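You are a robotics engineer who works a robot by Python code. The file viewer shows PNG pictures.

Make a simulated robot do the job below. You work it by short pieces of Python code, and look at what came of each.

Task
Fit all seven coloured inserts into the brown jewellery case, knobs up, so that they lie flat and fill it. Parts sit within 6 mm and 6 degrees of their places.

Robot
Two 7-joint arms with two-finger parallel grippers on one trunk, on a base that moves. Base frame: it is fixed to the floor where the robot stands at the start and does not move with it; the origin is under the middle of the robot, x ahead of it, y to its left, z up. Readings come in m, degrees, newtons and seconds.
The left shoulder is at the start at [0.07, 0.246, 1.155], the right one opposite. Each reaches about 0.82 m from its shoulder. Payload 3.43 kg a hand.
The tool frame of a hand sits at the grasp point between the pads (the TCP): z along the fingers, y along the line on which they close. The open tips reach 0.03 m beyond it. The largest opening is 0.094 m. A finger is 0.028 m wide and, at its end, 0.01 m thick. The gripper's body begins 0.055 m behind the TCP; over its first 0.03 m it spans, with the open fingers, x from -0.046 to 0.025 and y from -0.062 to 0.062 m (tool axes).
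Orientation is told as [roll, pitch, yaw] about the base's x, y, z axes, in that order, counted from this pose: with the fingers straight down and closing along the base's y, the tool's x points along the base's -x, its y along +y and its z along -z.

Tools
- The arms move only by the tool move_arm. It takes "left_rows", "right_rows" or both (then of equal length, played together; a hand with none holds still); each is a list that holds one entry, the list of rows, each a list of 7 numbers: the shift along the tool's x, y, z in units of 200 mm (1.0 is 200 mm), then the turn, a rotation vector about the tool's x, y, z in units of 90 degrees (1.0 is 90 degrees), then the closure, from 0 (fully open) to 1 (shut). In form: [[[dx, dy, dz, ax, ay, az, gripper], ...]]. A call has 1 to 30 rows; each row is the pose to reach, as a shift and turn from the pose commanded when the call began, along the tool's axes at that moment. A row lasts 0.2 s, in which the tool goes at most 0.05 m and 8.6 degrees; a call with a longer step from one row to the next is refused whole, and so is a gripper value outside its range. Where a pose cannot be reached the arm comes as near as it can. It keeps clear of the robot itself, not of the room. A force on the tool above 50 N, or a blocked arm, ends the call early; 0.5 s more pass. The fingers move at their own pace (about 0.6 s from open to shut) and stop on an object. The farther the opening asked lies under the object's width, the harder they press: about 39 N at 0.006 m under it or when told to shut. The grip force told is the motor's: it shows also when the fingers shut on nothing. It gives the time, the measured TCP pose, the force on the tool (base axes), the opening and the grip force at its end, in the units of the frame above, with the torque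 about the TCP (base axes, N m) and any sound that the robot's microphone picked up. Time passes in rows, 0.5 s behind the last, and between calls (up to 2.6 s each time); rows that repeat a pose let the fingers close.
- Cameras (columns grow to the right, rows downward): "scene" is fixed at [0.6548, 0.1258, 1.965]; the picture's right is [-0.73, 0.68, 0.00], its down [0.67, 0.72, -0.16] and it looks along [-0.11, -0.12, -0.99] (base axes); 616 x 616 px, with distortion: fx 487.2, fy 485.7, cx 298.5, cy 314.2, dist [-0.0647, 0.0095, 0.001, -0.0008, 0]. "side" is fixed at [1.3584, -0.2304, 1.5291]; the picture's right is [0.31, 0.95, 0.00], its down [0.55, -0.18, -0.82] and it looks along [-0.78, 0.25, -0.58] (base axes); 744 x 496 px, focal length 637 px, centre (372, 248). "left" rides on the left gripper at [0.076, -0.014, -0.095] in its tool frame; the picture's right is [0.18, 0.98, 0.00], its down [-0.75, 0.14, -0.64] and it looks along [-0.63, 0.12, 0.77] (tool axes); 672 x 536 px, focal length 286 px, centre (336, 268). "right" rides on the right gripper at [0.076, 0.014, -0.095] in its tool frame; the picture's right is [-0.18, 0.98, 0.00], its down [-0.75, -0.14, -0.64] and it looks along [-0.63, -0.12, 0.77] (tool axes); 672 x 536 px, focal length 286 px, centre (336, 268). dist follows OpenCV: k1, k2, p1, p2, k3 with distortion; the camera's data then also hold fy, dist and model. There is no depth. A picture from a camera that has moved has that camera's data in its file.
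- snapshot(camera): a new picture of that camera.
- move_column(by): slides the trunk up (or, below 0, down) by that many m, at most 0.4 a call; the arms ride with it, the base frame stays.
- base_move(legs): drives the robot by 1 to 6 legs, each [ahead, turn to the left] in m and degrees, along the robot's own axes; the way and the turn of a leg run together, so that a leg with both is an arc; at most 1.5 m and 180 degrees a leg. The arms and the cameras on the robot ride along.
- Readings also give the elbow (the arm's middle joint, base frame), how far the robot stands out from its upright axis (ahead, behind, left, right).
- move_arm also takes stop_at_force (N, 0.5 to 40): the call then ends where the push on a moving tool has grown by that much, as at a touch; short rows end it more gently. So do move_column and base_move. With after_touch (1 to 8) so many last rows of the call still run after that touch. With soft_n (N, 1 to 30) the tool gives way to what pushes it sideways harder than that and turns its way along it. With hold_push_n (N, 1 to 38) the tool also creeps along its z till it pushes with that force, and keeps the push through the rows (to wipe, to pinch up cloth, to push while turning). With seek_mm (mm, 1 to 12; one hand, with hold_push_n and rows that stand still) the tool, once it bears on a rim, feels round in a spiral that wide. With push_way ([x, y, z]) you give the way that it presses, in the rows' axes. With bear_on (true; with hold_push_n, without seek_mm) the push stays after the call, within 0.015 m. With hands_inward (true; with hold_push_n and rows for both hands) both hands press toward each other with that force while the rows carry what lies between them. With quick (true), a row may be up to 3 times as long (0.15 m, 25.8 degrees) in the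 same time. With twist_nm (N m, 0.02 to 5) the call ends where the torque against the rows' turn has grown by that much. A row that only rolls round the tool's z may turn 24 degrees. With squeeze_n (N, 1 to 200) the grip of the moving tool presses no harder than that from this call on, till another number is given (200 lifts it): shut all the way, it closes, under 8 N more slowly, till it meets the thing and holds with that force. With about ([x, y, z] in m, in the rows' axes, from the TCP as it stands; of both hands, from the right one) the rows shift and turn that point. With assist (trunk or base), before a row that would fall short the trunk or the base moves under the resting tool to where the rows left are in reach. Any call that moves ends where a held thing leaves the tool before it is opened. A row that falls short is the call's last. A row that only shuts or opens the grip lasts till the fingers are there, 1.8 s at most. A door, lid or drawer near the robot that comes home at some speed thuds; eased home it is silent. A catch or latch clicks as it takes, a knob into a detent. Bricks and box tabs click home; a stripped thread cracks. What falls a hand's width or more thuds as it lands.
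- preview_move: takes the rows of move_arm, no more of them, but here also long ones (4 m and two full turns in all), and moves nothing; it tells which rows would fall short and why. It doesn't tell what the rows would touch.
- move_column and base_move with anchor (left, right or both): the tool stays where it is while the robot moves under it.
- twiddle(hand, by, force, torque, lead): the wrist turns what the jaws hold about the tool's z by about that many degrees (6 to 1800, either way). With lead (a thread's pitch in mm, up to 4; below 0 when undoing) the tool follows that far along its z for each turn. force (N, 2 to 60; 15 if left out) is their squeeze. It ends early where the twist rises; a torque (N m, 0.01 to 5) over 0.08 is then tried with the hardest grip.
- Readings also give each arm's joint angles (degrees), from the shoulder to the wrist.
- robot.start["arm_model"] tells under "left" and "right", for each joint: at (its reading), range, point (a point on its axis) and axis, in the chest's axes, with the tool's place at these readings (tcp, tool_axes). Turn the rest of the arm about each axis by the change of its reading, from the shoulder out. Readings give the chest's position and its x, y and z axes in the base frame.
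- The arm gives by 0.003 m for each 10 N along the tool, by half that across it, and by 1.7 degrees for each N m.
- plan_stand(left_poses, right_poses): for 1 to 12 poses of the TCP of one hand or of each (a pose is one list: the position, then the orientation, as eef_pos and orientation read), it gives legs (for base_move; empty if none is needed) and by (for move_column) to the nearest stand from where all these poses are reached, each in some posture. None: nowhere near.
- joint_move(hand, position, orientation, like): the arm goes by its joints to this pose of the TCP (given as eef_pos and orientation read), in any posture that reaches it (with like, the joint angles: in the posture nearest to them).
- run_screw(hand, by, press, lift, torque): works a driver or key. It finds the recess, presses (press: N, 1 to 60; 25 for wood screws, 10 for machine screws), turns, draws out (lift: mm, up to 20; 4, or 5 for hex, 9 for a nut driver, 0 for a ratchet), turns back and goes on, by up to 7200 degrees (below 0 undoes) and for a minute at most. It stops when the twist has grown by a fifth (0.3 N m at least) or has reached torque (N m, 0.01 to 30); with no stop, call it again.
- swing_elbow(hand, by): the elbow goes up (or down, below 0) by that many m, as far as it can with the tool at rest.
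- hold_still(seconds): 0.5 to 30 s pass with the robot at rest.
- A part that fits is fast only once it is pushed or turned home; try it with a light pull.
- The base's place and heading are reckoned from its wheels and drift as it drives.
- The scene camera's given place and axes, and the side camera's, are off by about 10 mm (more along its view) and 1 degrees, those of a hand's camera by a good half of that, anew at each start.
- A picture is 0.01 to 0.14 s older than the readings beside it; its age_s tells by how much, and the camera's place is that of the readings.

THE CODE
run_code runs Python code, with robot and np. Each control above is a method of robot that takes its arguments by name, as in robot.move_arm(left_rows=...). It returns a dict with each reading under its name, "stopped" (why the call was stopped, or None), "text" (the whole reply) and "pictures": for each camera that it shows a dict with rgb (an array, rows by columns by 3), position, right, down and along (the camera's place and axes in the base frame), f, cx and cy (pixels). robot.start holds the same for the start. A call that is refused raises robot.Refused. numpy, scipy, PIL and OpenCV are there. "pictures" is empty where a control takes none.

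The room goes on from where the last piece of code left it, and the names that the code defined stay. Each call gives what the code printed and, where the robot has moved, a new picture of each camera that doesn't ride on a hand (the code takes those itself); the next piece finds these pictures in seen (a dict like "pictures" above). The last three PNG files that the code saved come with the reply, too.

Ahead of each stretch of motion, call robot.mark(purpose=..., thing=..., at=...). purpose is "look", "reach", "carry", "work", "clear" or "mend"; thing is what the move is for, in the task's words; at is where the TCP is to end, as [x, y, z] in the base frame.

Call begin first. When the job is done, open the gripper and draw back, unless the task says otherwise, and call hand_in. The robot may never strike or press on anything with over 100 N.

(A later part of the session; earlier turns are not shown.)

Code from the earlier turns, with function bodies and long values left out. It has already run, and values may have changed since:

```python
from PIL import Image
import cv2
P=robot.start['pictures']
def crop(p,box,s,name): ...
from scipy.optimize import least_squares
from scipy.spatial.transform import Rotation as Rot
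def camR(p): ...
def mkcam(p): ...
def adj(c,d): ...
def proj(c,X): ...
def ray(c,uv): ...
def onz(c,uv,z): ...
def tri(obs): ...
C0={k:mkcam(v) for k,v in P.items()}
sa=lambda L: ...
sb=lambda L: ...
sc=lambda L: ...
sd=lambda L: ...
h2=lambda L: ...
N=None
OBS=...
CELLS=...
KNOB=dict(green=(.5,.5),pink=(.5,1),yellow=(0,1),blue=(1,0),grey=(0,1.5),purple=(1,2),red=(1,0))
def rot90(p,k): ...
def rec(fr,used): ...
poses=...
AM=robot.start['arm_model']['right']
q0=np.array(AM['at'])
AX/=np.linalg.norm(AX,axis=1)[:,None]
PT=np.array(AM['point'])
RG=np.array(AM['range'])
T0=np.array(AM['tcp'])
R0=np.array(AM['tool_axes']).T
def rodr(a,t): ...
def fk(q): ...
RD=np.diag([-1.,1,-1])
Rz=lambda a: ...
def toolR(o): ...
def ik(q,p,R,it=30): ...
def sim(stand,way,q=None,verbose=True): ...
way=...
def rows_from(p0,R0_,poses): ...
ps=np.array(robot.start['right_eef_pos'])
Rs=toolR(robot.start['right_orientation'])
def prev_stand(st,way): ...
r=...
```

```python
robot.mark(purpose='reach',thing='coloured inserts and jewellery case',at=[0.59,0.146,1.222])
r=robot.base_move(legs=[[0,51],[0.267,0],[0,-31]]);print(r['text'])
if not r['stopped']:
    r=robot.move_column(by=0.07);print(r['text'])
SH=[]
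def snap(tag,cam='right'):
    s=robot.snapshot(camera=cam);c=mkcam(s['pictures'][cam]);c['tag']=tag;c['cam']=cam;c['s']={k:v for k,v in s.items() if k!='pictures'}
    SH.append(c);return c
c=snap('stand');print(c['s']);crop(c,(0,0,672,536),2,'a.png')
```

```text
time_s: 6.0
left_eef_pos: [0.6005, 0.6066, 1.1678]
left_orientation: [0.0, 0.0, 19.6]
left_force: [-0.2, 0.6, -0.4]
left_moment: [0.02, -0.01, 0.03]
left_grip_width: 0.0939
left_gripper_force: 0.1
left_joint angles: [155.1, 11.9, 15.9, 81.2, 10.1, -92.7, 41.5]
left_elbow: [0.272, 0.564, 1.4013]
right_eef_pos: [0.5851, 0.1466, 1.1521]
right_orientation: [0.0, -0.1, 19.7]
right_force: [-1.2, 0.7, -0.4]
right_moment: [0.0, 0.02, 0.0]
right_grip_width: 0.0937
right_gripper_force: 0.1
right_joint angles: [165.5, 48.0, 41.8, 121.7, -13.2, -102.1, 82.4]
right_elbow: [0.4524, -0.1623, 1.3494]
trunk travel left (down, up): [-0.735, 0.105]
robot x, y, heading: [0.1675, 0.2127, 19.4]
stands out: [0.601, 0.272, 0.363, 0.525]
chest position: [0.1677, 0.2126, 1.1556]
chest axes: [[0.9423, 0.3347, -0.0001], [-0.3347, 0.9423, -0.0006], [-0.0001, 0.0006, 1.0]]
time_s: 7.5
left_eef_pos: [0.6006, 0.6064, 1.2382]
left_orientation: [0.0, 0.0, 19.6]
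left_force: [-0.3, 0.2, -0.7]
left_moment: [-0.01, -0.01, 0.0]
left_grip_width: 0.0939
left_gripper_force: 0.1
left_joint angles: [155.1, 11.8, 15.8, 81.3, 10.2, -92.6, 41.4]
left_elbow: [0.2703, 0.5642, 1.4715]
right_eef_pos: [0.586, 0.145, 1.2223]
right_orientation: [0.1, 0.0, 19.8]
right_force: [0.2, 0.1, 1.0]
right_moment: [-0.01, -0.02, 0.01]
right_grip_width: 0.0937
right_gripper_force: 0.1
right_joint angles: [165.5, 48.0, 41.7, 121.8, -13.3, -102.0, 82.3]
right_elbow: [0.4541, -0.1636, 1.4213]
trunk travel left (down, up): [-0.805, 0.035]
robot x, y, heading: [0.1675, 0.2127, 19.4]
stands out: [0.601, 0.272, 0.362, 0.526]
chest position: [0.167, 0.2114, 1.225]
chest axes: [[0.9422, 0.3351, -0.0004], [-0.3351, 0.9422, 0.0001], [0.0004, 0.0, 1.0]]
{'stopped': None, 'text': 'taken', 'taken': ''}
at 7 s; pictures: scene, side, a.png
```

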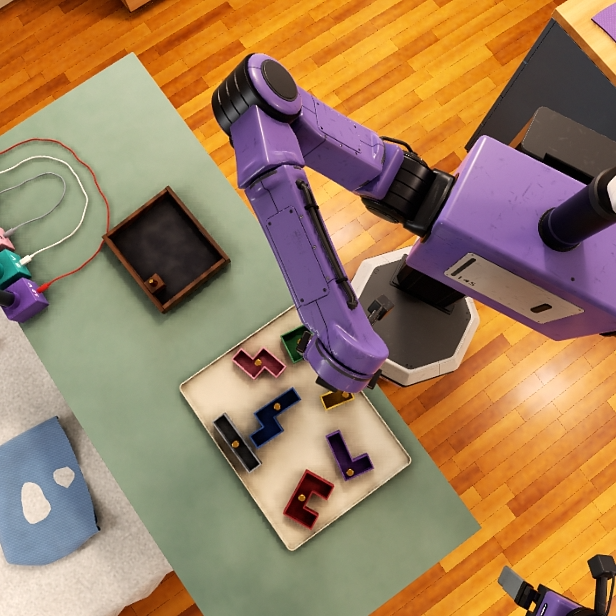

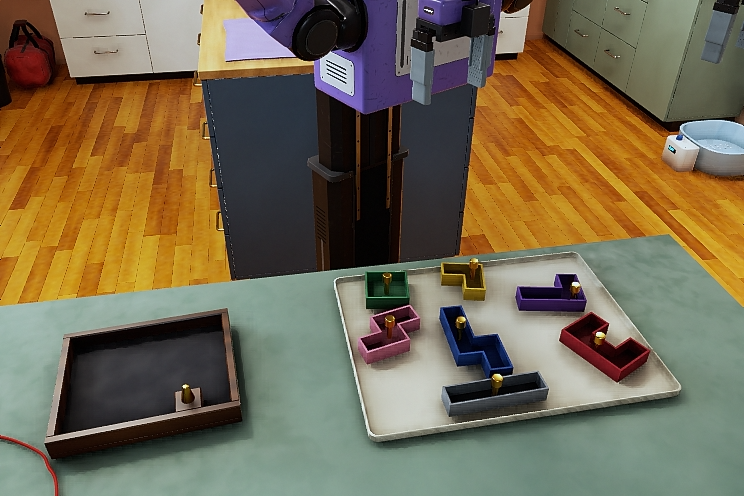

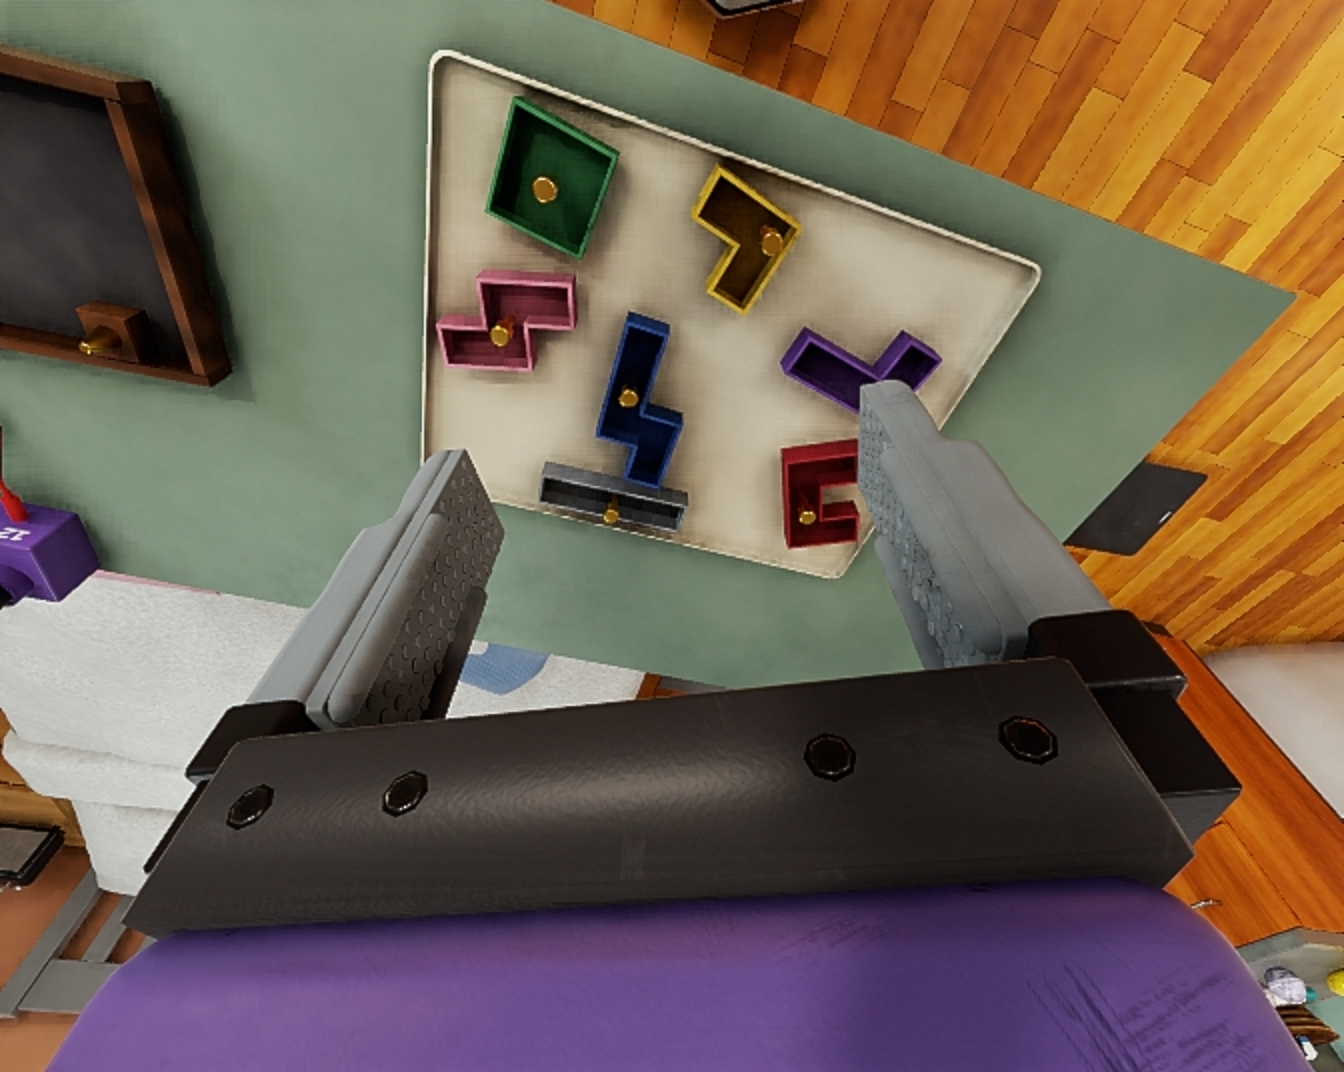

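```python
def outline(cs):
    E={}
    for (i,j) in cs:
        for a,b,nb in (((i-.5,j-.5),(i+.5,j-.5),(i,j-1)),((i+.5,j-.5),(i+.5,j+.5),(i+1,j)),((i+.5,j+.5),(i-.5,j+.5),(i,j+1)),((i-.5,j+.5),(i-.5,j-.5),(i-1,j))):
            if nb not in cs:E[a]=b
    s=min(E);L=[s]
    while E[L[-1]]!=s:L.append(E[L[-1]])
    L=np.array(L);V=[];Nn=[]
    for k in range(len(L)):
        d0=L[k]-L[k-1];d1=L[(k+1)%len(L)]-L[k]
        if abs(d0@d1)<.5: V.append(L[k]);Nn.append(np.array([-d0[1],d0[0]])+np.array([-d1[1],d1[0]]))
    return np.array(V),np.array(Nn)   # CCW corners, inward offsets
OUT={n:outline(CELLS[n]) for n in CELLS}
def poly(n,pitch,inset): V,Nn=OUT[n];return (V-np.array(KNOB[n]))*pitch+Nn*inset
OBS['green']['stand']=h2([(485,211),(514,97),(619,152),(582,259),(545,189)])
OBS['pink']['stand']=h2([(443,368),(437,328),(486,327),(477,279),(575,280),(576,328),(529,328),(532,370),(500,336)])
OBS['yellow']['stand']=h2([(693,216),(720,167),(799,229),(745,313),(707,289),(731,245),(772,243)])
OBS['blue']['stand']=h2([(629,319),(670,330),(645,413),(683,424),(658,487),(625,478),(634,447),(597,436),(628,398)])
OBS['grey']['stand']=h2([(539,500),(543,474),(688,503),(681,532),(611,518)])
OBS['purple']['stand']=h2([(781,370),(803,337),(875,375),(903,339),(942,361),N,N])
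OBS['red']['stand']=h2([(782,457),N,N,(822,485),(823,517),(858,513),(857,541),(788,549),(807,519)])
OBS['case']['stand']=h2([N,N,(212,385),N,(86,349)])
C0['stand']=SH[0]
NAMES=list(CELLS)
init=dict(green=(.582,.052,-16),pink=(.68,.022,6),yellow=(.588,.205,-21),blue=(.714,.1225,-8.5),grey=(.836,.121,-7.7),purple=(.693,.334,-19.5),red=(.806,.302,18))
IDX={}
for n in NAMES:
    W=poly(n,.036,.0012)@Rz(init[n][2])[:2,:2].T+init[n][:2];U=proj(C0['scene'],np.c_[W,np.full(len(W),.87)])
    IDX[n]=[int(np.argmin(np.linalg.norm(U-u,axis=1))) for u in OBS[n]['scene'][:-1]]
class Par:
    def __init__(s):s.v={};s.m={};s.sg={}
    def add(s,k,v,sg):
        v=np.atleast_1d(np.array(v,float));s.v[k]=v.copy();s.m[k]=v.copy();s.sg[k]=np.broadcast_to(np.array(sg,float),v.shape).copy()
    def solve(s,fun,keys=None,**kw):
        keys=keys or list(s.v)
        def un(x):
            d=dict(s.v);i=0
            for k in keys:n=len(s.v[k]);d[k]=s.m[k]+x[i:i+n]*s.sg[k];i+=n
            return d
        x0=np.concatenate([(s.v[k]-s.m[k])/s.sg[k] for k in keys])
        def f(x):
            r=fun(un(x));r=np.sign(r)*np.sqrt(4*np.log1p(r*r/4))
            return np.r_[r,x]
        R=least_squares(f,x0,diff_step=None,max_nfev=kw.get('n',30));s.v=un(R.x)
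        cov=np.linalg.inv(R.jac.T@R.jac);sd_=np.sqrt(np.diag(cov));s.sd={};i=0
        for k in keys:n=len(s.v[k]);s.sd[k]=sd_[i:i+n]*s.sg[k];i+=n
        return R
def odo(c,o):
    c2=dict(c);R=Rz(o[2]);c2['t']=R@c['t']+[o[0],o[1],0];c2['R']=R@c['R'];return c2
A=Par()
for n in NAMES:A.add(n,init[n],[.05,.05,10])
A.add('case',[.66,-.332,-4,.2,.24,.879,.905],[.05,.05,10,.02,.02,.03,.03])
A.add('dim',[.036,.0012,.87,.891],[.003,.002,.03,.03])
for k in ('scene','side'):A.add(k,np.zeros(6),[.007,.007,.012,.012,.012,.012])
for k in ('left','right'):A.add(k,np.zeros(6),[.004,.004,.006,.007,.007,.007])
A.add('odo',np.zeros(3),[.008,.008,1])
def camsA(d):
    c={k:odo(adj(C0[k],d[k]),d['odo']) for k in ('scene','side','left','right')};c['stand']=adj(C0['stand'],d['right']);return c
def fA(d):
    cs=camsA(d);res=[]
    for n,o in OBS.items():
        if n=='case':
            x,y,a,lx,ly,z,zc=d['case'];L=np.array([[-lx/2,-ly/2,z],[-lx/2,ly/2,z],[lx/2,ly/2,z],[lx/2,-ly/2,z],[2*d['dim'][0],1.5*d['dim'][0],zc]])
        else:
            x,y,a=d[n];pp=poly(n,d['dim'][0],d['dim'][1])[IDX[n]];L=np.r_[np.c_[pp,np.full(len(pp),d['dim'][2])],[[0,0,d['dim'][3]]]]
        W=L@Rz(a).T+[x,y,0]
        for k,uv in o.items():
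            U=proj(cs[k],W)
            for u,m in zip(U,uv):
                if m is not None:res.append((u-m)/0.5)
    return np.concatenate(res)
R=A.solve(fA);print(np.std(fA(A.v))*.5)
for k in A.v:print(k,A.v[k],A.sd[k])
```

```text
1.01161522676198
green [  0.581    0.0642 -16.3138] [0.0032 0.0034 0.3366]
pink [0.6833 0.0332 6.4298] [0.0033 0.0035 0.3426]
yellow [  0.5877   0.2179 -21.1508] [0.0031 0.0029 0.3375]
blue [ 0.7171  0.135  -8.7483] [0.0032 0.0031 0.2828]
grey [ 0.8392  0.1327 -5.9909] [0.0035 0.0032 0.3424]
purple [  0.6962   0.3463 -19.1296] [0.0031 0.0027 0.3329]
red [ 0.8101  0.315  18.2924] [0.0033 0.0028 0.3171]
case [ 0.6638 -0.3196 -2.9443  0.1997  0.2391  0.8754  0.9   ] [0.004  0.0053 0.2587 0.0015 0.0017 0.0041 0.004 ]
dim [0.0361 0.001  0.8693 0.8897] [0.0002 0.0001 0.0041 0.004 ]
scene [ 0.0026 -0.0002 -0.0205 -0.0098 -0.0008  0.0042] [0.0052 0.0046 0.0056 0.004  0.0047 0.0039]
side [ 0.0024 -0.0021  0.0006 -0.0023  0.0089 -0.0014] [0.0042 0.0041 0.0065 0.0019 0.0034 0.0024]
left [-0.0065  0.0001  0.0035  0.0075 -0.0014 -0.0007] [0.0029 0.0028 0.0034 0.003  0.0035 0.0033]
right [ 0.0034 -0.0032 -0.0016  0.0092  0.0006 -0.0075] [0.003  0.0029 0.0035 0.0029 0.0028 0.003 ]
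odo [-0.0014  0.0025  0.337 ] [0.002  0.0032 0.1342]
at 7 s; pictures: none, as the robot has not moved
```

```python
LAST=r
CMD=dict(p=np.array([0.5856,0.1456,1.2222]),R=toolR([0.05,-0.03,19.7]),g=0.0)
def yawof(R):M=R@RD;return np.degrees(np.arctan2(M[1,0],M[0,0]))
def gw(w):return float(np.clip(1-w/0.094,0,1))
def rd(r):return np.array(r['right_eef_pos']),toolR(r['right_orientation'])
def brief(r):
    print('t',r['time_s'],'stop',r['stopped'],'pos',r['right_eef_pos'],'ori',r['right_orientation'],'F',r['right_force'],'M',r['right_moment'],'w',r['right_grip_width'],'gf',r['right_gripper_force'],'q',r['right_joint angles'],'chest',r['chest position'])
    ex=[l for l in r['text'].split('\n') if not l.startswith(('left_','right_eef','right_ori','right_force:','right_moment','right_grip','right_joint','right_elbow','time_s','trunk tr','robot x','stands','chest'))]
    if ex:print(ex)
def play(poses,**kw):
    global LAST
    rows=rows_from(CMD['p'],CMD['R'],poses)
    pv=robot.preview_move(right_rows=[rows])['text']
    if 'every row is in reach' not in pv: raise RuntimeError(pv)
    r=robot.move_arm(right_rows=[rows],**kw);LAST=r
    p,R=rd(r)
    if r['stopped']:CMD.update(p=p,R=R,g=poses[-1][2])
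    else:CMD.update(p=np.array(poses[-1][0],float),R=poses[-1][1],g=poses[-1][2])
    brief(r);print('  read-cmd mm',np.round((p-CMD['p'])*1000,1),'deg',np.round(np.degrees(Rot.from_matrix(R@CMD['R'].T).as_rotvec()),2))
    return r
def timeit(D,vmax=0.046,wmax=8.3,ease0=True,ease1=True):
    # D: dense path rows [x,y,z,yaw,g]; returns rows at 0.2 s
    D=np.array(D);dl=np.linalg.norm(np.diff(D[:,:3],axis=0),axis=1);s=np.r_[0,np.cumsum(dl)];sm=(s[1:]+s[:-1])/2
    v=np.full(len(dl),vmax)
    if ease0:v=np.minimum(v,np.sqrt(2*0.014*sm)+0.002)
    if ease1:v=np.minimum(v,np.sqrt(2*0.012*(s[-1]-sm))+0.002)
    dt=np.maximum(dl/v,np.abs(np.diff(D[:,3]))/wmax)+1e-9;T=np.r_[0,np.cumsum(dt)];n=max(1,int(np.ceil(T[-1])))
    tt=np.linspace(0,T[-1],n+1)[1:];Q=np.array([np.interp(tt,T,D[:,k]) for k in range(5)]).T
    return [(q[:3],Rz(q[3])@RD,q[4]) for q in Q]
def cur():return np.r_[CMD['p'],yawof(CMD['R']),CMD['g']]
def line(a,b,n=200):return np.array(a)+(np.array(b)-np.array(a))*np.linspace(0,1,n)[:,None]
def hsnap(tag):
    c=snap(tag);c['tp'],c['tR']=rd(LAST);c['cp']=CMD['p'].copy();c['cR']=CMD['R'].copy();c['w']=LAST['right_grip_width'];return c
SH[0]['tp'],SH[0]['tR']=rd(LAST);SH[0]['cp']=CMD['p'].copy();SH[0]['cR']=CMD['R'].copy();SH[0]['w']=0.0937
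robot.mark(purpose='reach',thing='purple insert',at=[0.696,0.346,0.903])
play(timeit(line(cur(),[0.668,0.296,1.045,55,0.3]),ease1=False));c1=hsnap('mid')
play(timeit(line(cur(),[0.696,0.346,0.945,70.9,gw(0.044)]),ease0=False));c2=hsnap('purple_hover')
crop(c1,(0,0,672,400),2,'a.png');crop(c2,(0,0,672,400),2,'b.png');crop(c2,(180,80,480,300),4,'c.png')
```

```text
t 9.4 stop None pos [0.665, 0.2957, 1.046] ori [0.1, 0.0, 54.9] F [1.5, 0.4, 1.1] M [-0.01, -0.01, -0.03] w 0.0661 gf 0.0 q [118.3, 25.8, 58.0, 97.6, -42.0, -82.6, 48.5] chest [0.1666, 0.2112, 1.2253]
["right joints allow a turn about the tool's z of: [170.0, -260.0]"]
  read-cmd mm [-3.  -0.3  1. ] deg [ 0.06  0.08 -0.1 ]
t 10.9 stop None pos [0.695, 0.3437, 0.9461] ori [0.0, -0.2, 71.1] F [-0.2, -0.4, -0.3] M [0.02, -0.01, 0.0] w 0.0432 gf 0.0 q [101.1, 15.4, 59.7, 79.8, -51.4, -77.3, 28.1] chest [0.1666, 0.2113, 1.2252]
["right joints allow a turn about the tool's z of: [180.0, -210.0]"]
  read-cmd mm [-1.  -2.3  1.1] deg [ 0.19 -0.07  0.2 ]
at 11 s; pictures: scene, side, a.png, b.png, c.png
```

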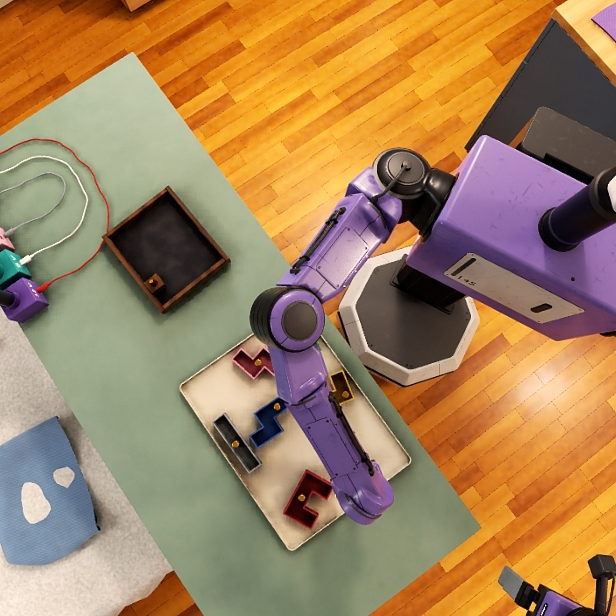

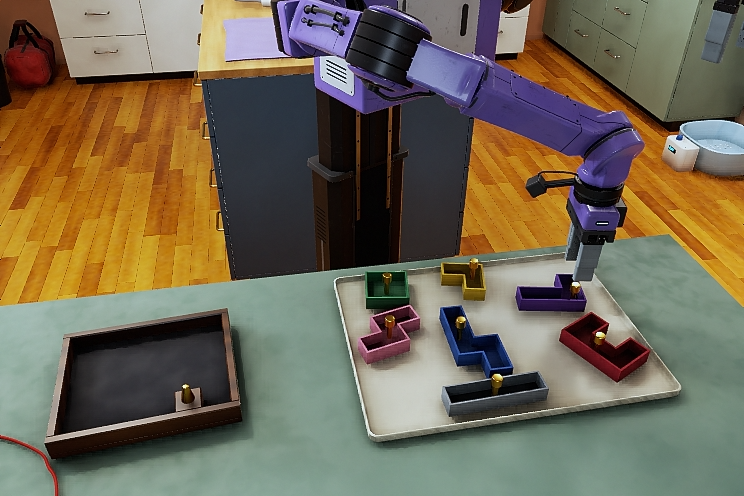

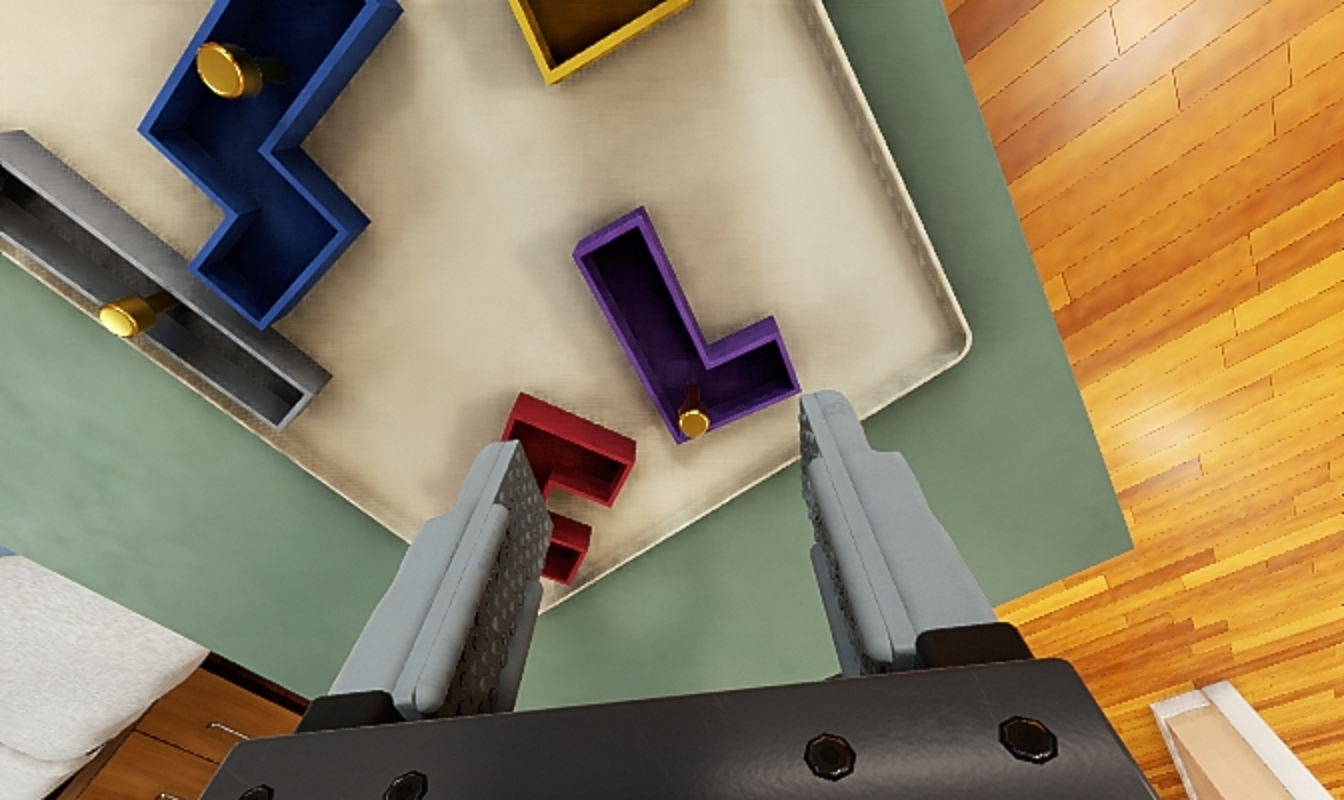

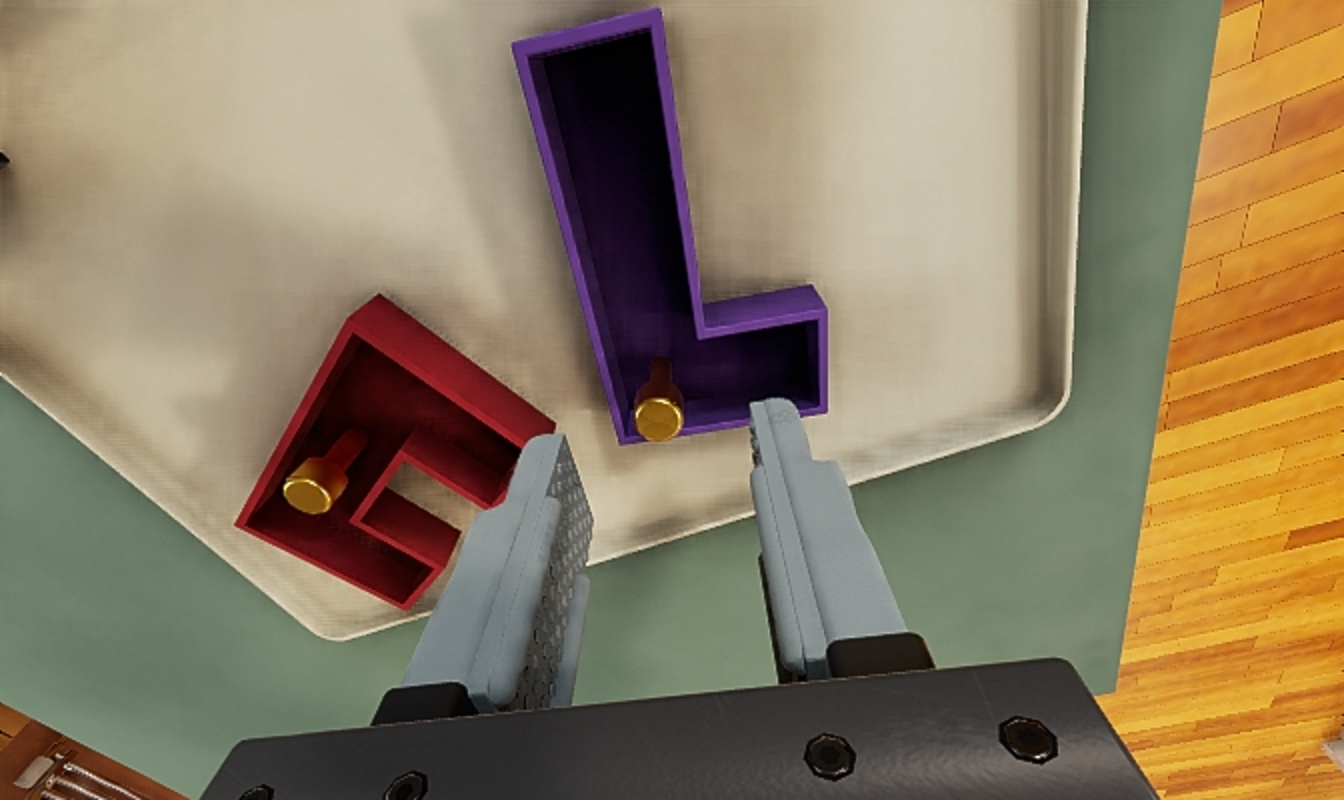

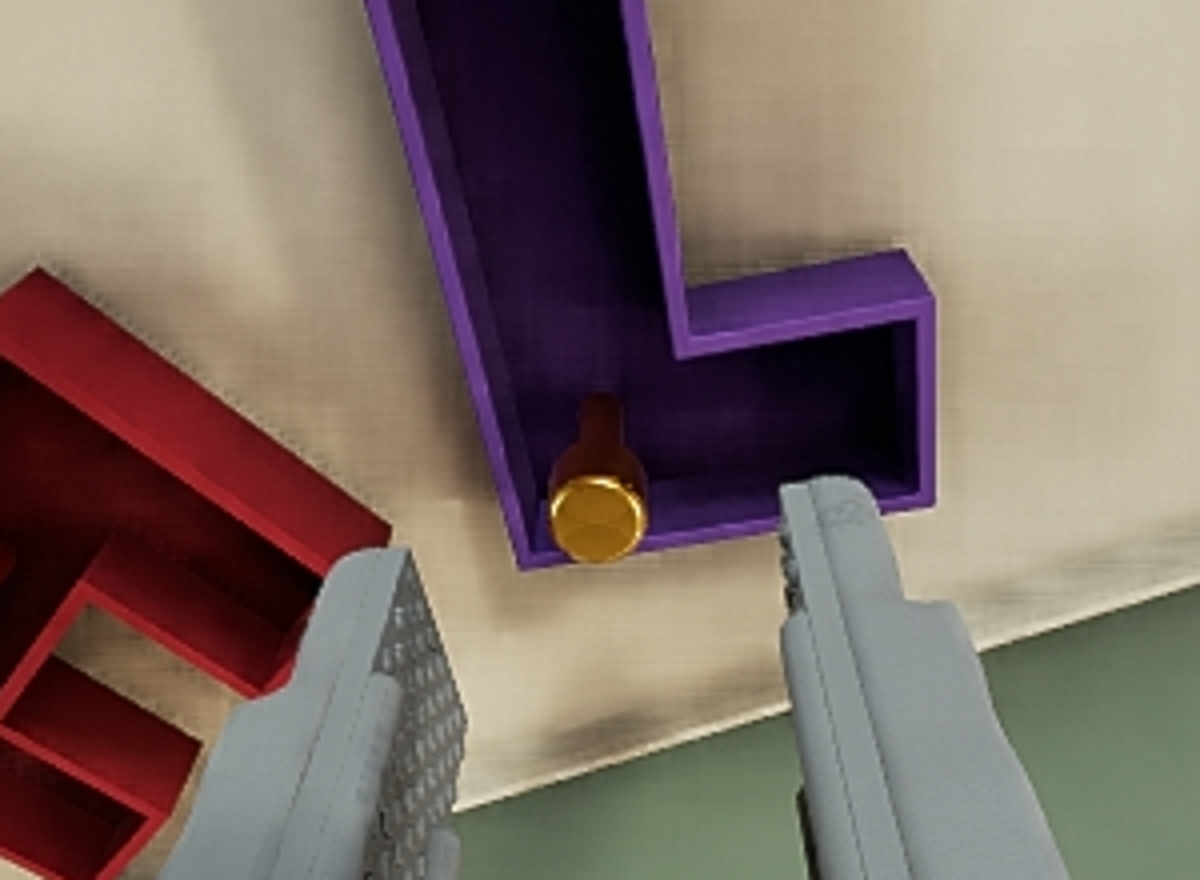

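```python
from scipy.ndimage import map_coordinates,gaussian_filter1d
# nominal mount
Ms=[(c['tR'].T@(c['t']-c['tp']),c['tR'].T@c['R']) for c in SH]
for m in Ms:print(m[0],Rot.from_matrix(m[1]).as_rotvec())
MT=np.mean([m[0] for m in Ms],0);MR=Rot.from_matrix([m[1] for m in Ms]).mean().as_matrix()
def toolcam(d):
    c=dict(SH[0]);c['t']=MT;c['R']=MR;return adj(c,d['right'])
def gmask(d,w):
    tc=toolcam(d);m=np.zeros((536,672),np.uint8)
    for s in (-1,1):
        for (th0,th1,z0,z1,hx) in ((.0115,.0115,.031,.0,.015),(.018,.025,.008,-.05,.018)):
            pts=[[x,s*(w/2+y),z] for x in (-hx,hx) for z,th in ((z0,th0),(z1,th1)) for y in (0,th)]
            cv2.fillConvexPoly(m,cv2.convexHull(np.round(proj(tc,np.array(pts))).astype(np.int32)),1)
    cv2.fillPoly(m,[np.array([(115,368),(535,326),(605,430),(672,536),(0,536),(55,455)],np.int32)],1)
    return cv2.dilate(m,np.ones((7,7),np.uint8))
def pose6(v):return Rot.from_euler('xyz',[v[4],v[5],v[3]],degrees=True).as_matrix(),np.array(v[:3])
rect=lambda a,b,c=(0,0):np.array([[-a,-b],[a,-b],[a,b],[-a,b]])/2+c
def loops(n,d):
    pitch,ins,wall,h,kh,kr=d['dim']
    if n=='case':
        ix,iy,cw,ch_,bs,bz,fl=d['cdim']
        return dict(o=(rect(ix+2*cw,iy+2*cw),0),i=(rect(ix,iy),0),b=(rect(ix+2*cw,iy+2*cw),-ch_),q=(rect(bs,bs,d['blk']),-bz))
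    a=np.linspace(0,2*np.pi,25)[:-1]
    return dict(o=(poly(n,pitch,ins),0),i=(poly(n,pitch,ins+wall),0),b=(poly(n,pitch,ins),-h),k=(np.c_[np.cos(a),np.sin(a)]*kr,kh))
def wloops(n,d,Rt):
    R,t=Rt;return {k:np.c_[p,np.full(len(p),z)]@R.T+t for k,(p,z) in loops(n,d).items()}
def occluded(X,cam,n,d,Rt,skipknob=False):
    R,t=Rt;x=(X-t)@R;o=(cam['t']-t)@R;v=o-x;L=np.linalg.norm(v,axis=1);v=v/L[:,None];occ=np.zeros(len(x),bool);lp=loops(n,d)
    for key in ('o','i','q'):
        if key not in lp:continue
        p,zt=lp[key];zb=lp['b'][1]
        for a,b in zip(p,np.roll(p,-1,0)):
            e=b-a;nn=np.array([e[1],-e[0]]);den=v[:,:2]@nn;s=((a-x[:,:2])@nn)/np.where(abs(den)<1e-12,1e-12,den)
            H=x+v*s[:,None];u=(H[:,:2]-a)@e/(e@e)
            occ|=(s>2e-4)&(u>-1e-3)&(u<1+1e-3)&(H[:,2]<zt+np.where(s>0.008,0.0015,0))&(H[:,2]>zb-0.001)
    if not skipknob:
        cc=np.r_[d['blk']] if n=='case' else np.zeros(2)
        for z,rr in (((-.002,.011),(.008,.010),(.018,.008),(.025,.007)) if n=='case' else ((-.018,.006),(-.012,.006),(-.005,.006),(.002,.006),(.010,.010),(.017,.0105))):
            w=np.r_[cc,z]-x;s=(w*v).sum(1);occ|=(s>0)&(np.linalg.norm(w-v*s[:,None],axis=1)<rr)
    return occ
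def measure(cam,objs,d,mask=None,rad=3,step=4,only=None,minstr=5):
    # objs: {key:(shape,(R,t))}; returns edge measurements
    img=np.sqrt(cam['rgb'].astype(np.float32)/255)*255 if False else cam['rgb'].astype(np.float32)
    H,W=img.shape[:2];out={}
    for key,(n,Rt) in objs.items():
        if only and key not in only:continue
        wl=wloops(n,d,Rt)
        for lk,V in wl.items():
            I=[];S=[]
            V2=np.roll(V,-1,0)
            if (((V-cam['t'])@cam['R'])[:,2]<0.02).all():continue
            for i,(a,b) in enumerate(zip(V,V2)):
                nout=np.cross(b-a,Rt[0][:,2]);nout/=np.linalg.norm(nout);vv=cam['t']-(a+b)/2;dist=np.linalg.norm(vv);face=nout@vv/dist
                if lk=='b' and face<0.12:continue
                if lk=='k' and face>-0.02:continue
                if lk=='o' and n!='case' and face>-0.01:continue
                if lk=='o' and n=='case' and -0.01<face<0.15:continue
                if lk=='i' and n!='case' and cam['f']*0.003/dist<2.5:continue
                m=1 if lk=='k' else max(1,int(np.linalg.norm(b-a)*cam['f']/dist/step))
                mg=0 if lk=='k' else min(0.3,2.5*dist/cam['f']/np.linalg.norm(b-a))
                I+=[i]*m;S+=list(mg+(1-2*mg)*(np.arange(m)+.5)/m)
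            if not I:continue
            I=np.array(I);S=np.array(S);X=V[I]+(V2[I]-V[I])*S[:,None];ok=((X-cam['t'])@cam['R'])[:,2]>0.03
            U=proj(cam,X);T=proj(cam,X+(V2[I]-V[I])*1e-3)-U;T/=np.linalg.norm(T,axis=1)[:,None];Nn=np.c_[T[:,1],-T[:,0]]
            ok&=(U[:,0]>rad+2)&(U[:,0]<W-rad-2)&(U[:,1]>rad+2)&(U[:,1]<H-rad-2)
            if mask is not None:ok&=mask[np.clip(U[:,1],0,H-1).astype(int),np.clip(U[:,0],0,W-1).astype(int)]==0
            for k2,(n2,Rt2) in objs.items():ok&=~occluded(X,cam,n2,d,Rt2,skipknob=(k2==key and lk=='k'))
            if not ok.any():continue
            I,S,U,T,Nn=I[ok],S[ok],U[ok],T[ok],Nn[ok]
            o=np.arange(-rad-2,rad+2.01,.25);pts=U[:,None,None,:]+Nn[:,None,None,:]*o[None,:,None,None]+T[:,None,None,:]*np.array([-1.5,-.5,.5,1.5])[None,None,:,None]*(.5 if lk=='k' else 1)
            pr=np.stack([map_coordinates(img[:,:,c],[pts[...,1]-.5,pts[...,0]-.5],order=1,mode='nearest').mean(2) for c in range(3)],-1)
            g=np.linalg.norm(gaussian_filter1d(pr,2.4,axis=1,order=1),axis=2)*4
            pk=(g[:,1:-1]>=g[:,:-2])&(g[:,1:-1]>g[:,2:])&(abs(o[1:-1])<=rad);sc_=np.where(pk,np.sqrt(g[:,1:-1])*np.exp(-.5*(o[1:-1]/(rad*.7))**2),0)
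            j=sc_.argmax(1)+1;ar=np.arange(len(j));gs=g[ar,j];ok=(sc_.max(1)>0)&(gs>minstr)
            off=o[j]+.25*.5*(g[ar,j-1]-g[ar,j+1])/(g[ar,j-1]-2*gs+g[ar,j+1]-1e-9)
            if ok.any():out[(key,lk)]=(I[ok],S[ok],(U+Nn*off[:,None])[ok],Nn[ok],np.clip(gs[ok]/20,.3,1))
    return out
def eres(cam,objs,d,meas,sig=0.5):
    res=[np.zeros(0)];cache={}
    for (key,lk),(I,S,M,Nn,w) in meas.items():
        if key not in cache:cache[key]=wloops(objs[key][0],d,objs[key][1])
        V=cache[key][lk];X=V[I]+(V[(I+1)%len(V)]-V[I])*S[:,None]
        res.append(((proj(cam,X)-M)*Nn).sum(1)*w/sig)
    return np.concatenate(res)
def overlay(cam,objs,d,meas,name,box=None,s=3,gamma=0.7):
    H,W=cam['rgb'].shape[:2];box=box or (0,0,W,H)
    im=((cam['rgb']/255.)**gamma*255).astype(np.uint8)[box[1]:box[3],box[0]:box[2]];im=cv2.resize(im,None,fx=s,fy=s,interpolation=cv2.INTER_CUBIC)
    tr=lambda U:np.round(((U-box[:2])*s-.5)*16).astype(int)
    for key,(n,Rt) in objs.items():
        for lk,V in wloops(n,d,Rt).items():
            if lk=='b':continue
            for a,b in zip(V,np.roll(V,-1,0)):
                X=line(a,b,12);X=X[((X-cam['t'])@cam['R'])[:,2]>0.03]
                if len(X)>1:cv2.polylines(im,[tr(proj(cam,X)).astype(np.int32)],False,(0,255,255),1,cv2.LINE_AA,4)
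    for k,(I,S,M,Nn,w) in (meas or {}).items():
        for u in tr(M):cv2.circle(im,tuple(int(x) for x in u),24,(255,255,255),-1,cv2.LINE_AA,4)
    Image.fromarray(im).save(name)
B=Par()
for n in NAMES:B.add(n,A.v[n],[.02,.02,5])
B.add('ztray',[.8693],.01)
B.add('dim',[.036,.001,.003,.024,.0195,.007],[.0005,.0005,.0005,.003,.003,.001])
B.add('case',[*A.v['case'][:2],.8754,A.v['case'][2]],[.02,.02,.01,3])
B.add('cdim',[.182,.218,.010,.030,.034,.004,.026],[.004,.004,.003,.005,.003,.004,.004]);B.add('blk',[.072,.054],.002)
for k in ('scene','side','left','right','odo'):B.add(k,A.m[k],A.sg[k]);B.v[k]=A.v[k].copy()
def addview(i):B.add('v%d'%i,np.zeros(6),[.0008]*3+[np.radians(.15)]*3)
def toolpose(i,d):
    c=SH[i];v=d['v%d'%i];return Rot.from_rotvec(v[3:]).as_matrix()@c['tR'],c['tp']+v[:3]
def viewcam(i,d):
    if isinstance(i,str):return odo(adj(C0[i],d[i]),d['odo'])
    tc=toolcam(d);R,p=toolpose(i,d);c=dict(SH[i]);c['R']=R@tc['R'];c['t']=p+R@tc['t'];return c
def objs0(d):
    o={n:(n,(Rz(d[n][2]),np.r_[d[n][:2],d['ztray']])) for n in NAMES};o['case']=('case',(Rz(d['case'][3]),d['case'][:3]));return o
for i in range(3):addview(i)
FT=[(.0937,(466,451),(860,386),(504,528)),(.0661,(519,441),(799,395),(553,523)),(.0432,(565,434),(750,403),(594,520))]
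tc=toolcam(B.v)
for w,a,b,c_ in FT:print(proj(tc,np.array([[.014,-w/2,.03],[.014,w/2,.03],[-.014,-w/2,.03]])).ravel()*2,a,b,c_)
for i,nm in ((1,'a.png'),(2,'b.png')):
    cam=viewcam(i,B.v);o=objs0(B.v);m=measure(cam,o,B.v,gmask(B.v,SH[i]['w']),rad=4);overlay(cam,o,B.v,m,nm,(0,0,500,340))
```

```text
[ 0.0748  0.015  -0.0956] [-0.5057 -0.6109  1.6784]
[ 0.0745  0.0125 -0.0958] [-0.5061 -0.6116  1.6739]
[ 0.0749  0.0135 -0.0955] [-0.5088 -0.6075  1.6761]
[466.4867 446.7799 846.917  384.9727 506.5254 531.9939] (466, 451) (860, 386) (504, 528)
[518.8488 438.2728 787.0107 394.7055 553.5397 525.2786] (519, 441) (799, 395) (553, 523)
[563.2012 431.067  738.3821 402.606  593.2722 519.6034] (565, 434) (750, 403) (594, 520)
at 11 s; pictures: a.png, b.png
```

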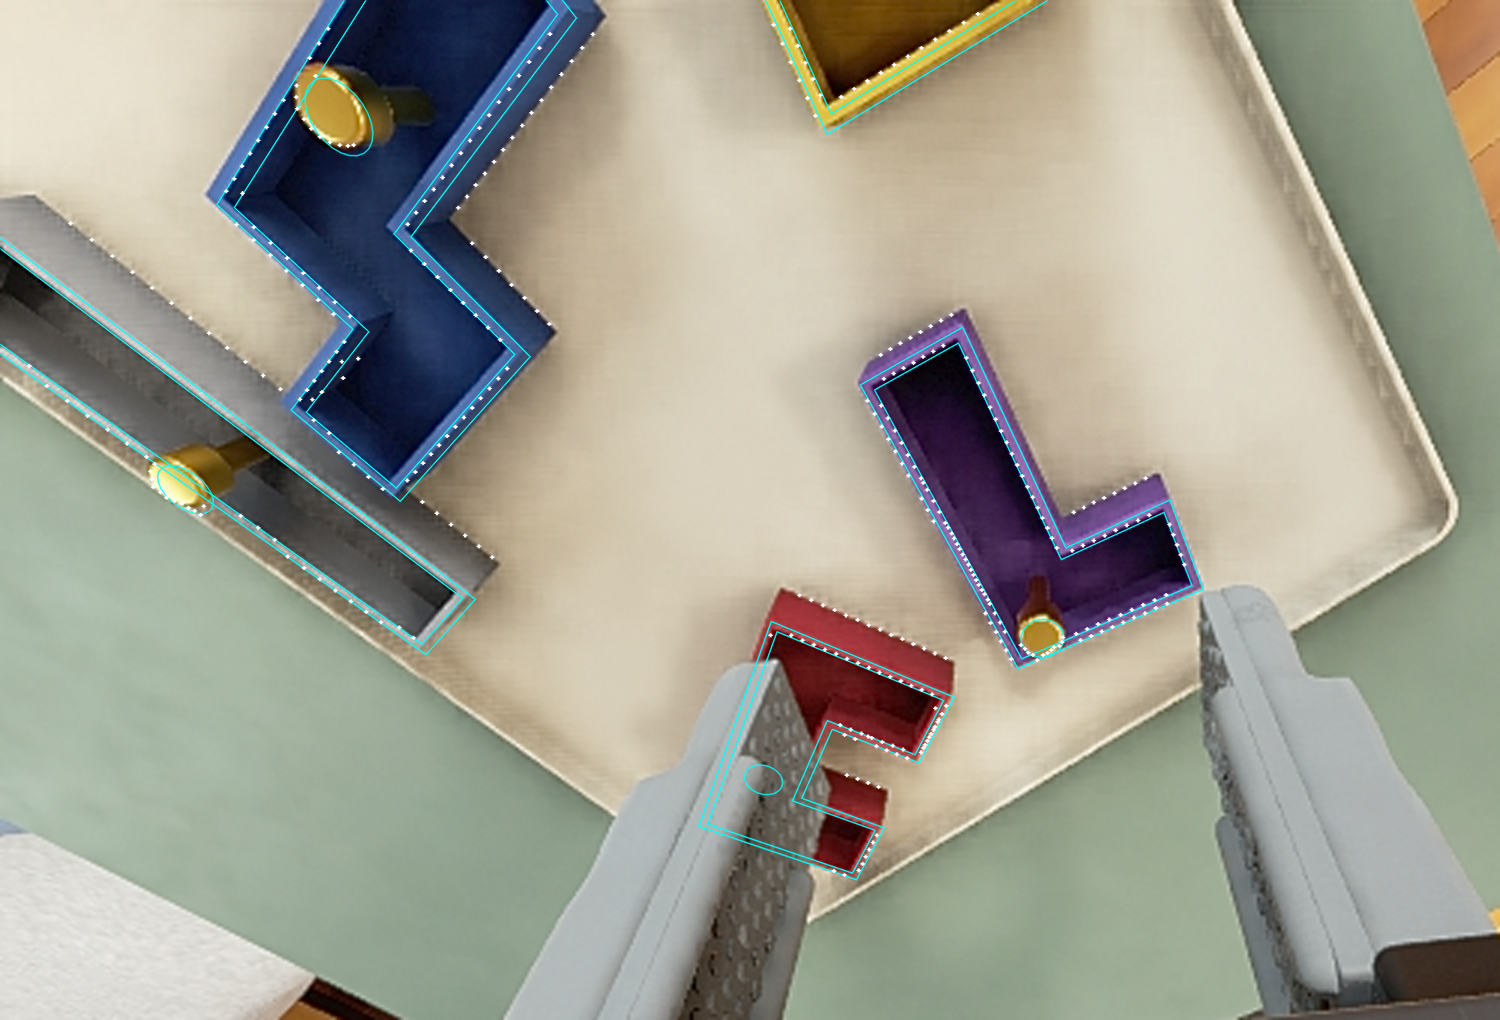

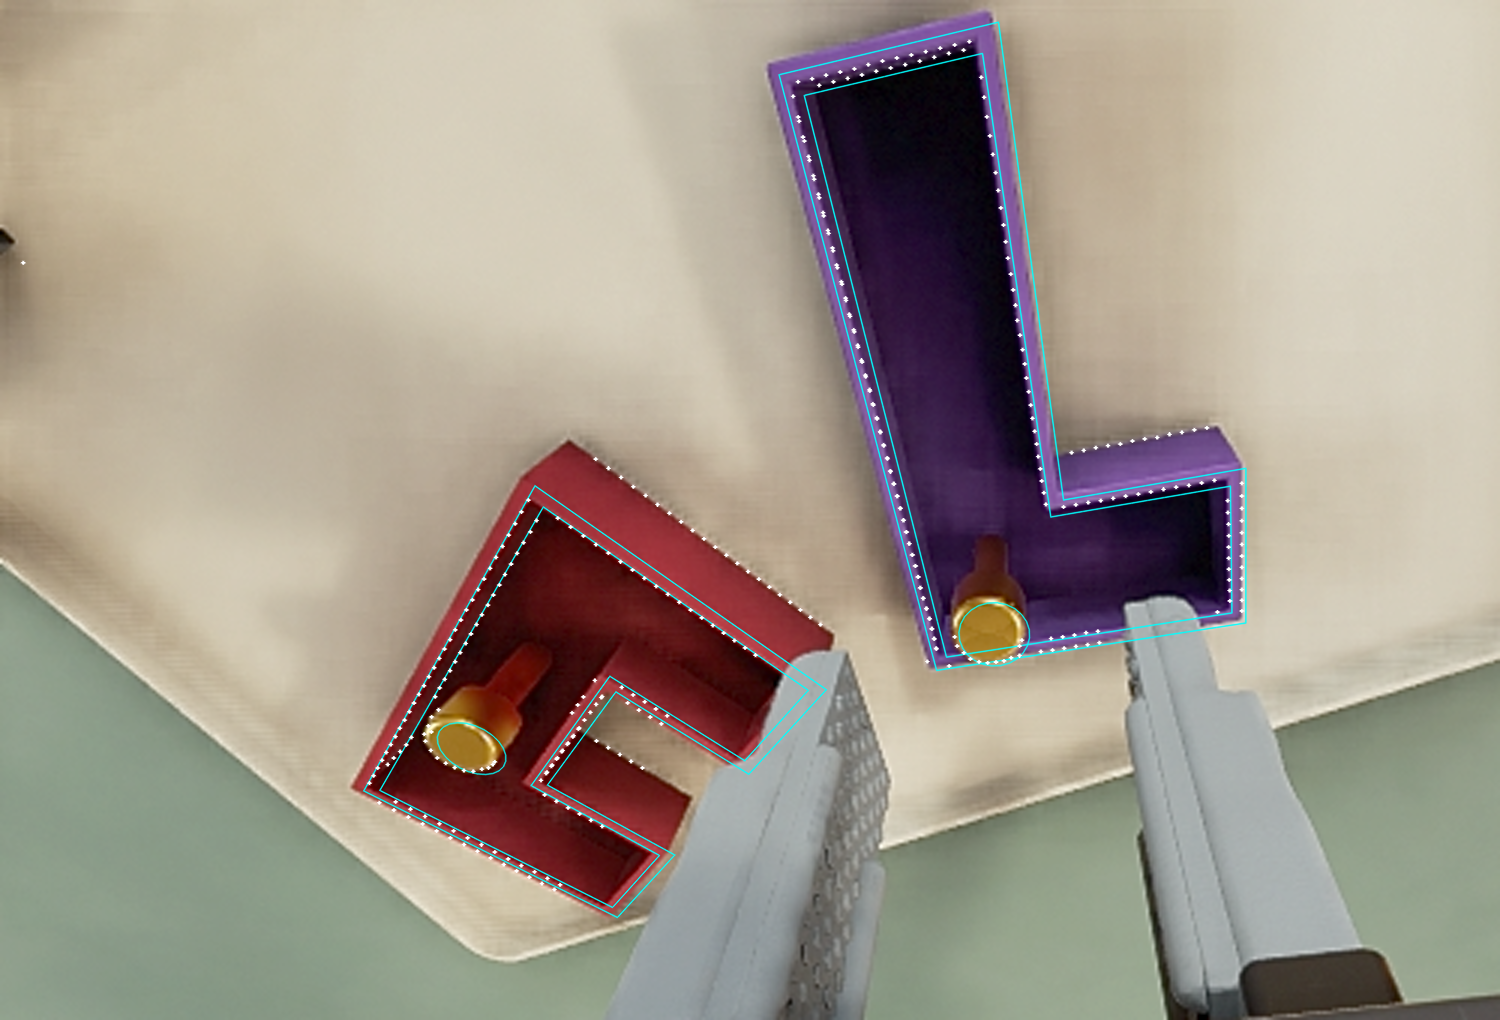

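```python
MT=np.array([0.076,0.014,-0.095])
for c in SH+[dict(C0['right'],tp=ps,tR=Rs,cp=ps,cR=Rs)]:
    R_=c['R']@MR.T;p_=c['t']-R_@MT
    print('cam-cmd',np.round((p_-c['cp'])*1e3,1),np.round(np.degrees(Rot.from_matrix(R_@c['cR'].T).as_rotvec()),2),'read-cmd',np.round((c['tp']-c['cp'])*1e3,1))
def toolpose(i,d):
    c=SH[i];v=d['v%d'%i];R_=c['R']@MR.T;p_=c['t']-R_@MT;return Rot.from_rotvec(v[3:]).as_matrix()@R_,p_+v[:3]
MP={1:[('blue',(138,129)),('blue',(189,268)),('blue',(262,331)),('purple',(679,444)),('purple',(801,393)),('grey',(279,432)),('red',(610,507)),('yellow',(550,85))],
    2:[('purple',(512,45)),('purple',(620,446)),('purple',(828,413)),('purple',(828,307)),('red',(234,524)),('red',(405,610))]}
def ptres(cam,o,d,L):
    res=[]
    for n,uv in L:
        U=proj(cam,wloops(o[n][0],d,o[n][1])['o'])-np.array(uv)/2;res.append(U[np.argmin((U**2).sum(1))]/0.5)
    return np.concatenate(res)
for i in (1,2):
    for s_ in (.1,1):B.solve(lambda d:s_*ptres(viewcam(i,d),objs0(d),d,MP[i])*3,['v%d'%i])
    print(B.v['v%d'%i],ptres(viewcam(i,B.v),objs0(B.v),B.v,MP[i])/2)
B.add('fin',[.014,.03,0.0],[.001,.0015,.0015]);B.add('eb',[0,0],[.3,.3])
def finres(d):
    tc=toolcam(d);hx,z,e=d['fin'];res=[]
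    for w,a,b,c_ in FT:res.append((proj(tc,np.array([[hx,-w/2-e,z],[hx,w/2+e,z],[-hx,-w/2-e,z]]))-np.array([a,b,c_])/2).ravel()/1.2)
    return np.concatenate(res)
VIEWS=['scene','side','right',0,1,2]
def maskof(i,d):
    if i=='right':return gmask(d,.0937)
    return None if isinstance(i,str) else gmask(d,SH[i]['w'])
import time
for it,rad in enumerate((2,1.5,1.25)):
    t0=time.time()
    ME={i:measure(viewcam(i,B.v),objs0(B.v),B.v,maskof(i,B.v),rad=rad) for i in VIEWS}
    f=lambda d:np.concatenate([eres(viewcam(i,d),objs0(d),d,ME[i],0.8) for i in VIEWS]+[finres(d)])
    B.solve(f,n=6);print(time.time()-t0,{i:round(float(np.std(eres(viewcam(i,B.v),objs0(B.v),B.v,ME[i],1))),2) for i in VIEWS})
for k in B.v:print(k,B.v[k],B.sd[k])
for i,nm,bx in ((0,'a.png',(0,0,500,300)),(1,'b.png',(0,0,500,340)),(2,'c.png',(0,0,500,340))):overlay(viewcam(i,B.v),objs0(B.v),B.v,ME[i],nm,bx)
```

```text
cam-cmd [1.2 0.5 0.7] [ 0.01  0.06 -0.04] read-cmd [ 0.4 -0.6  0.1]
cam-cmd [-0.8  0.   1.8] [ 0.01 -0.03 -0.02] read-cmd [-3.  -0.3  1. ]
cam-cmd [-0.4 -1.3  1.5] [0.23 0.07 0.26] read-cmd [-1.  -2.3  1.1]
cam-cmd [0.9 1.  1.2] [-0.18 -0.03  0.04] read-cmd [0. 0. 0.]
[-0.0011  0.0012 -0.001   0.0038  0.0003  0.0049] [ 0.1146  0.0312 -0.2818  0.0225  0.0375 -0.5355 -1.215   0.1898 -0.1361 -0.4489  0.1581  0.5214  0.0991  0.0809  0.0628 -0.091 ]
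[-0.0002  0.0022 -0.0009  0.0002 -0.003   0.0026] [ 0.0906 -2.9724 -0.1342 -0.9369 -0.0671 -0.1172  0.0019  0.5781 -0.0336  0.1607  0.2131  0.0094]
5.165705680847168 {'scene': 0.58, 'side': 0.43, 'right': 0.36, 0: 0.6, 1: 0.28, 2: 0.26}
4.6599931716918945 {'scene': 0.53, 'side': 0.38, 'right': 0.32, 0: 0.49, 1: 0.24, 2: 0.24}
4.786303520202637 {'scene': 0.51, 'side': 0.34, 'right': 0.28, 0: 0.41, 1: 0.22, 2: 0.21}
green [  0.5851   0.0628 -16.5099] [0.0012 0.0009 0.5097]
pink [0.6864 0.0324 7.138 ] [0.0014 0.001  0.4009]
yellow [  0.5917   0.2163 -20.9336] [0.0009 0.0008 0.3801]
blue [ 0.7213  0.1333 -8.7567] [0.0011 0.0009 0.2079]
grey [ 0.8434  0.1311 -5.7091] [0.0013 0.0011 0.2586]
purple [  0.6997   0.3457 -18.922 ] [0.0009 0.0009 0.2014]
red [ 0.8135  0.3141 18.3504] [0.0011 0.0011 0.2149]
ztray [0.8687] [0.0021]
dim [0.0359 0.0007 0.0029 0.0234 0.0195 0.0071] [0.0001 0.     0.     0.0002 0.0002 0.0001]
case [ 0.6677 -0.3208  0.8755 -3.0136] [0.0024 0.0017 0.0022 0.1977]
cdim [0.1823 0.2184 0.0092 0.0324 0.0325 0.0015 0.026 ] [0.0006 0.0007 0.0001 0.0003 0.0005 0.0005 0.004 ]
blk [0.0712 0.0535] [0.0005 0.0004]
scene [-0.0036  0.0006 -0.0203 -0.0081  0.0029 -0.0009] [0.0044 0.0037 0.0031 0.0032 0.0039 0.0033]
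side [-0.0035 -0.0012  0.0005 -0.0026  0.012  -0.0045] [0.0033 0.0024 0.0031 0.0013 0.0029 0.002 ]
left [ 0.  0. -0.  0.  0. -0.] [0.004 0.004 0.006 0.007 0.007 0.007]
right [ 0.0021 -0.0022  0.0015  0.0082 -0.0004 -0.0093] [0.0003 0.0009 0.0019 0.0012 0.0021 0.0024]
odo [0.001  0.0055 0.1847] [0.0017 0.002  0.1034]
v0 [-0.     -0.0003 -0.0007  0.0015 -0.      0.0008] [0.0007 0.0007 0.0005 0.0013 0.0016 0.0016]
v1 [-0.0007  0.0007  0.     -0.0018  0.0011  0.    ] [0.0005 0.0005 0.0005 0.0015 0.0017 0.0016]
v2 [ 0.0007 -0.0004  0.0001 -0.0003  0.0002 -0.0003] [0.0006 0.0006 0.0006 0.0022 0.0014 0.0017]
fin [0.0132 0.0301 0.0008] [0.0003 0.0014 0.0005]
eb [0. 0.] [0.3 0.3]
at 11 s; pictures: a.png, b.png, c.png
```

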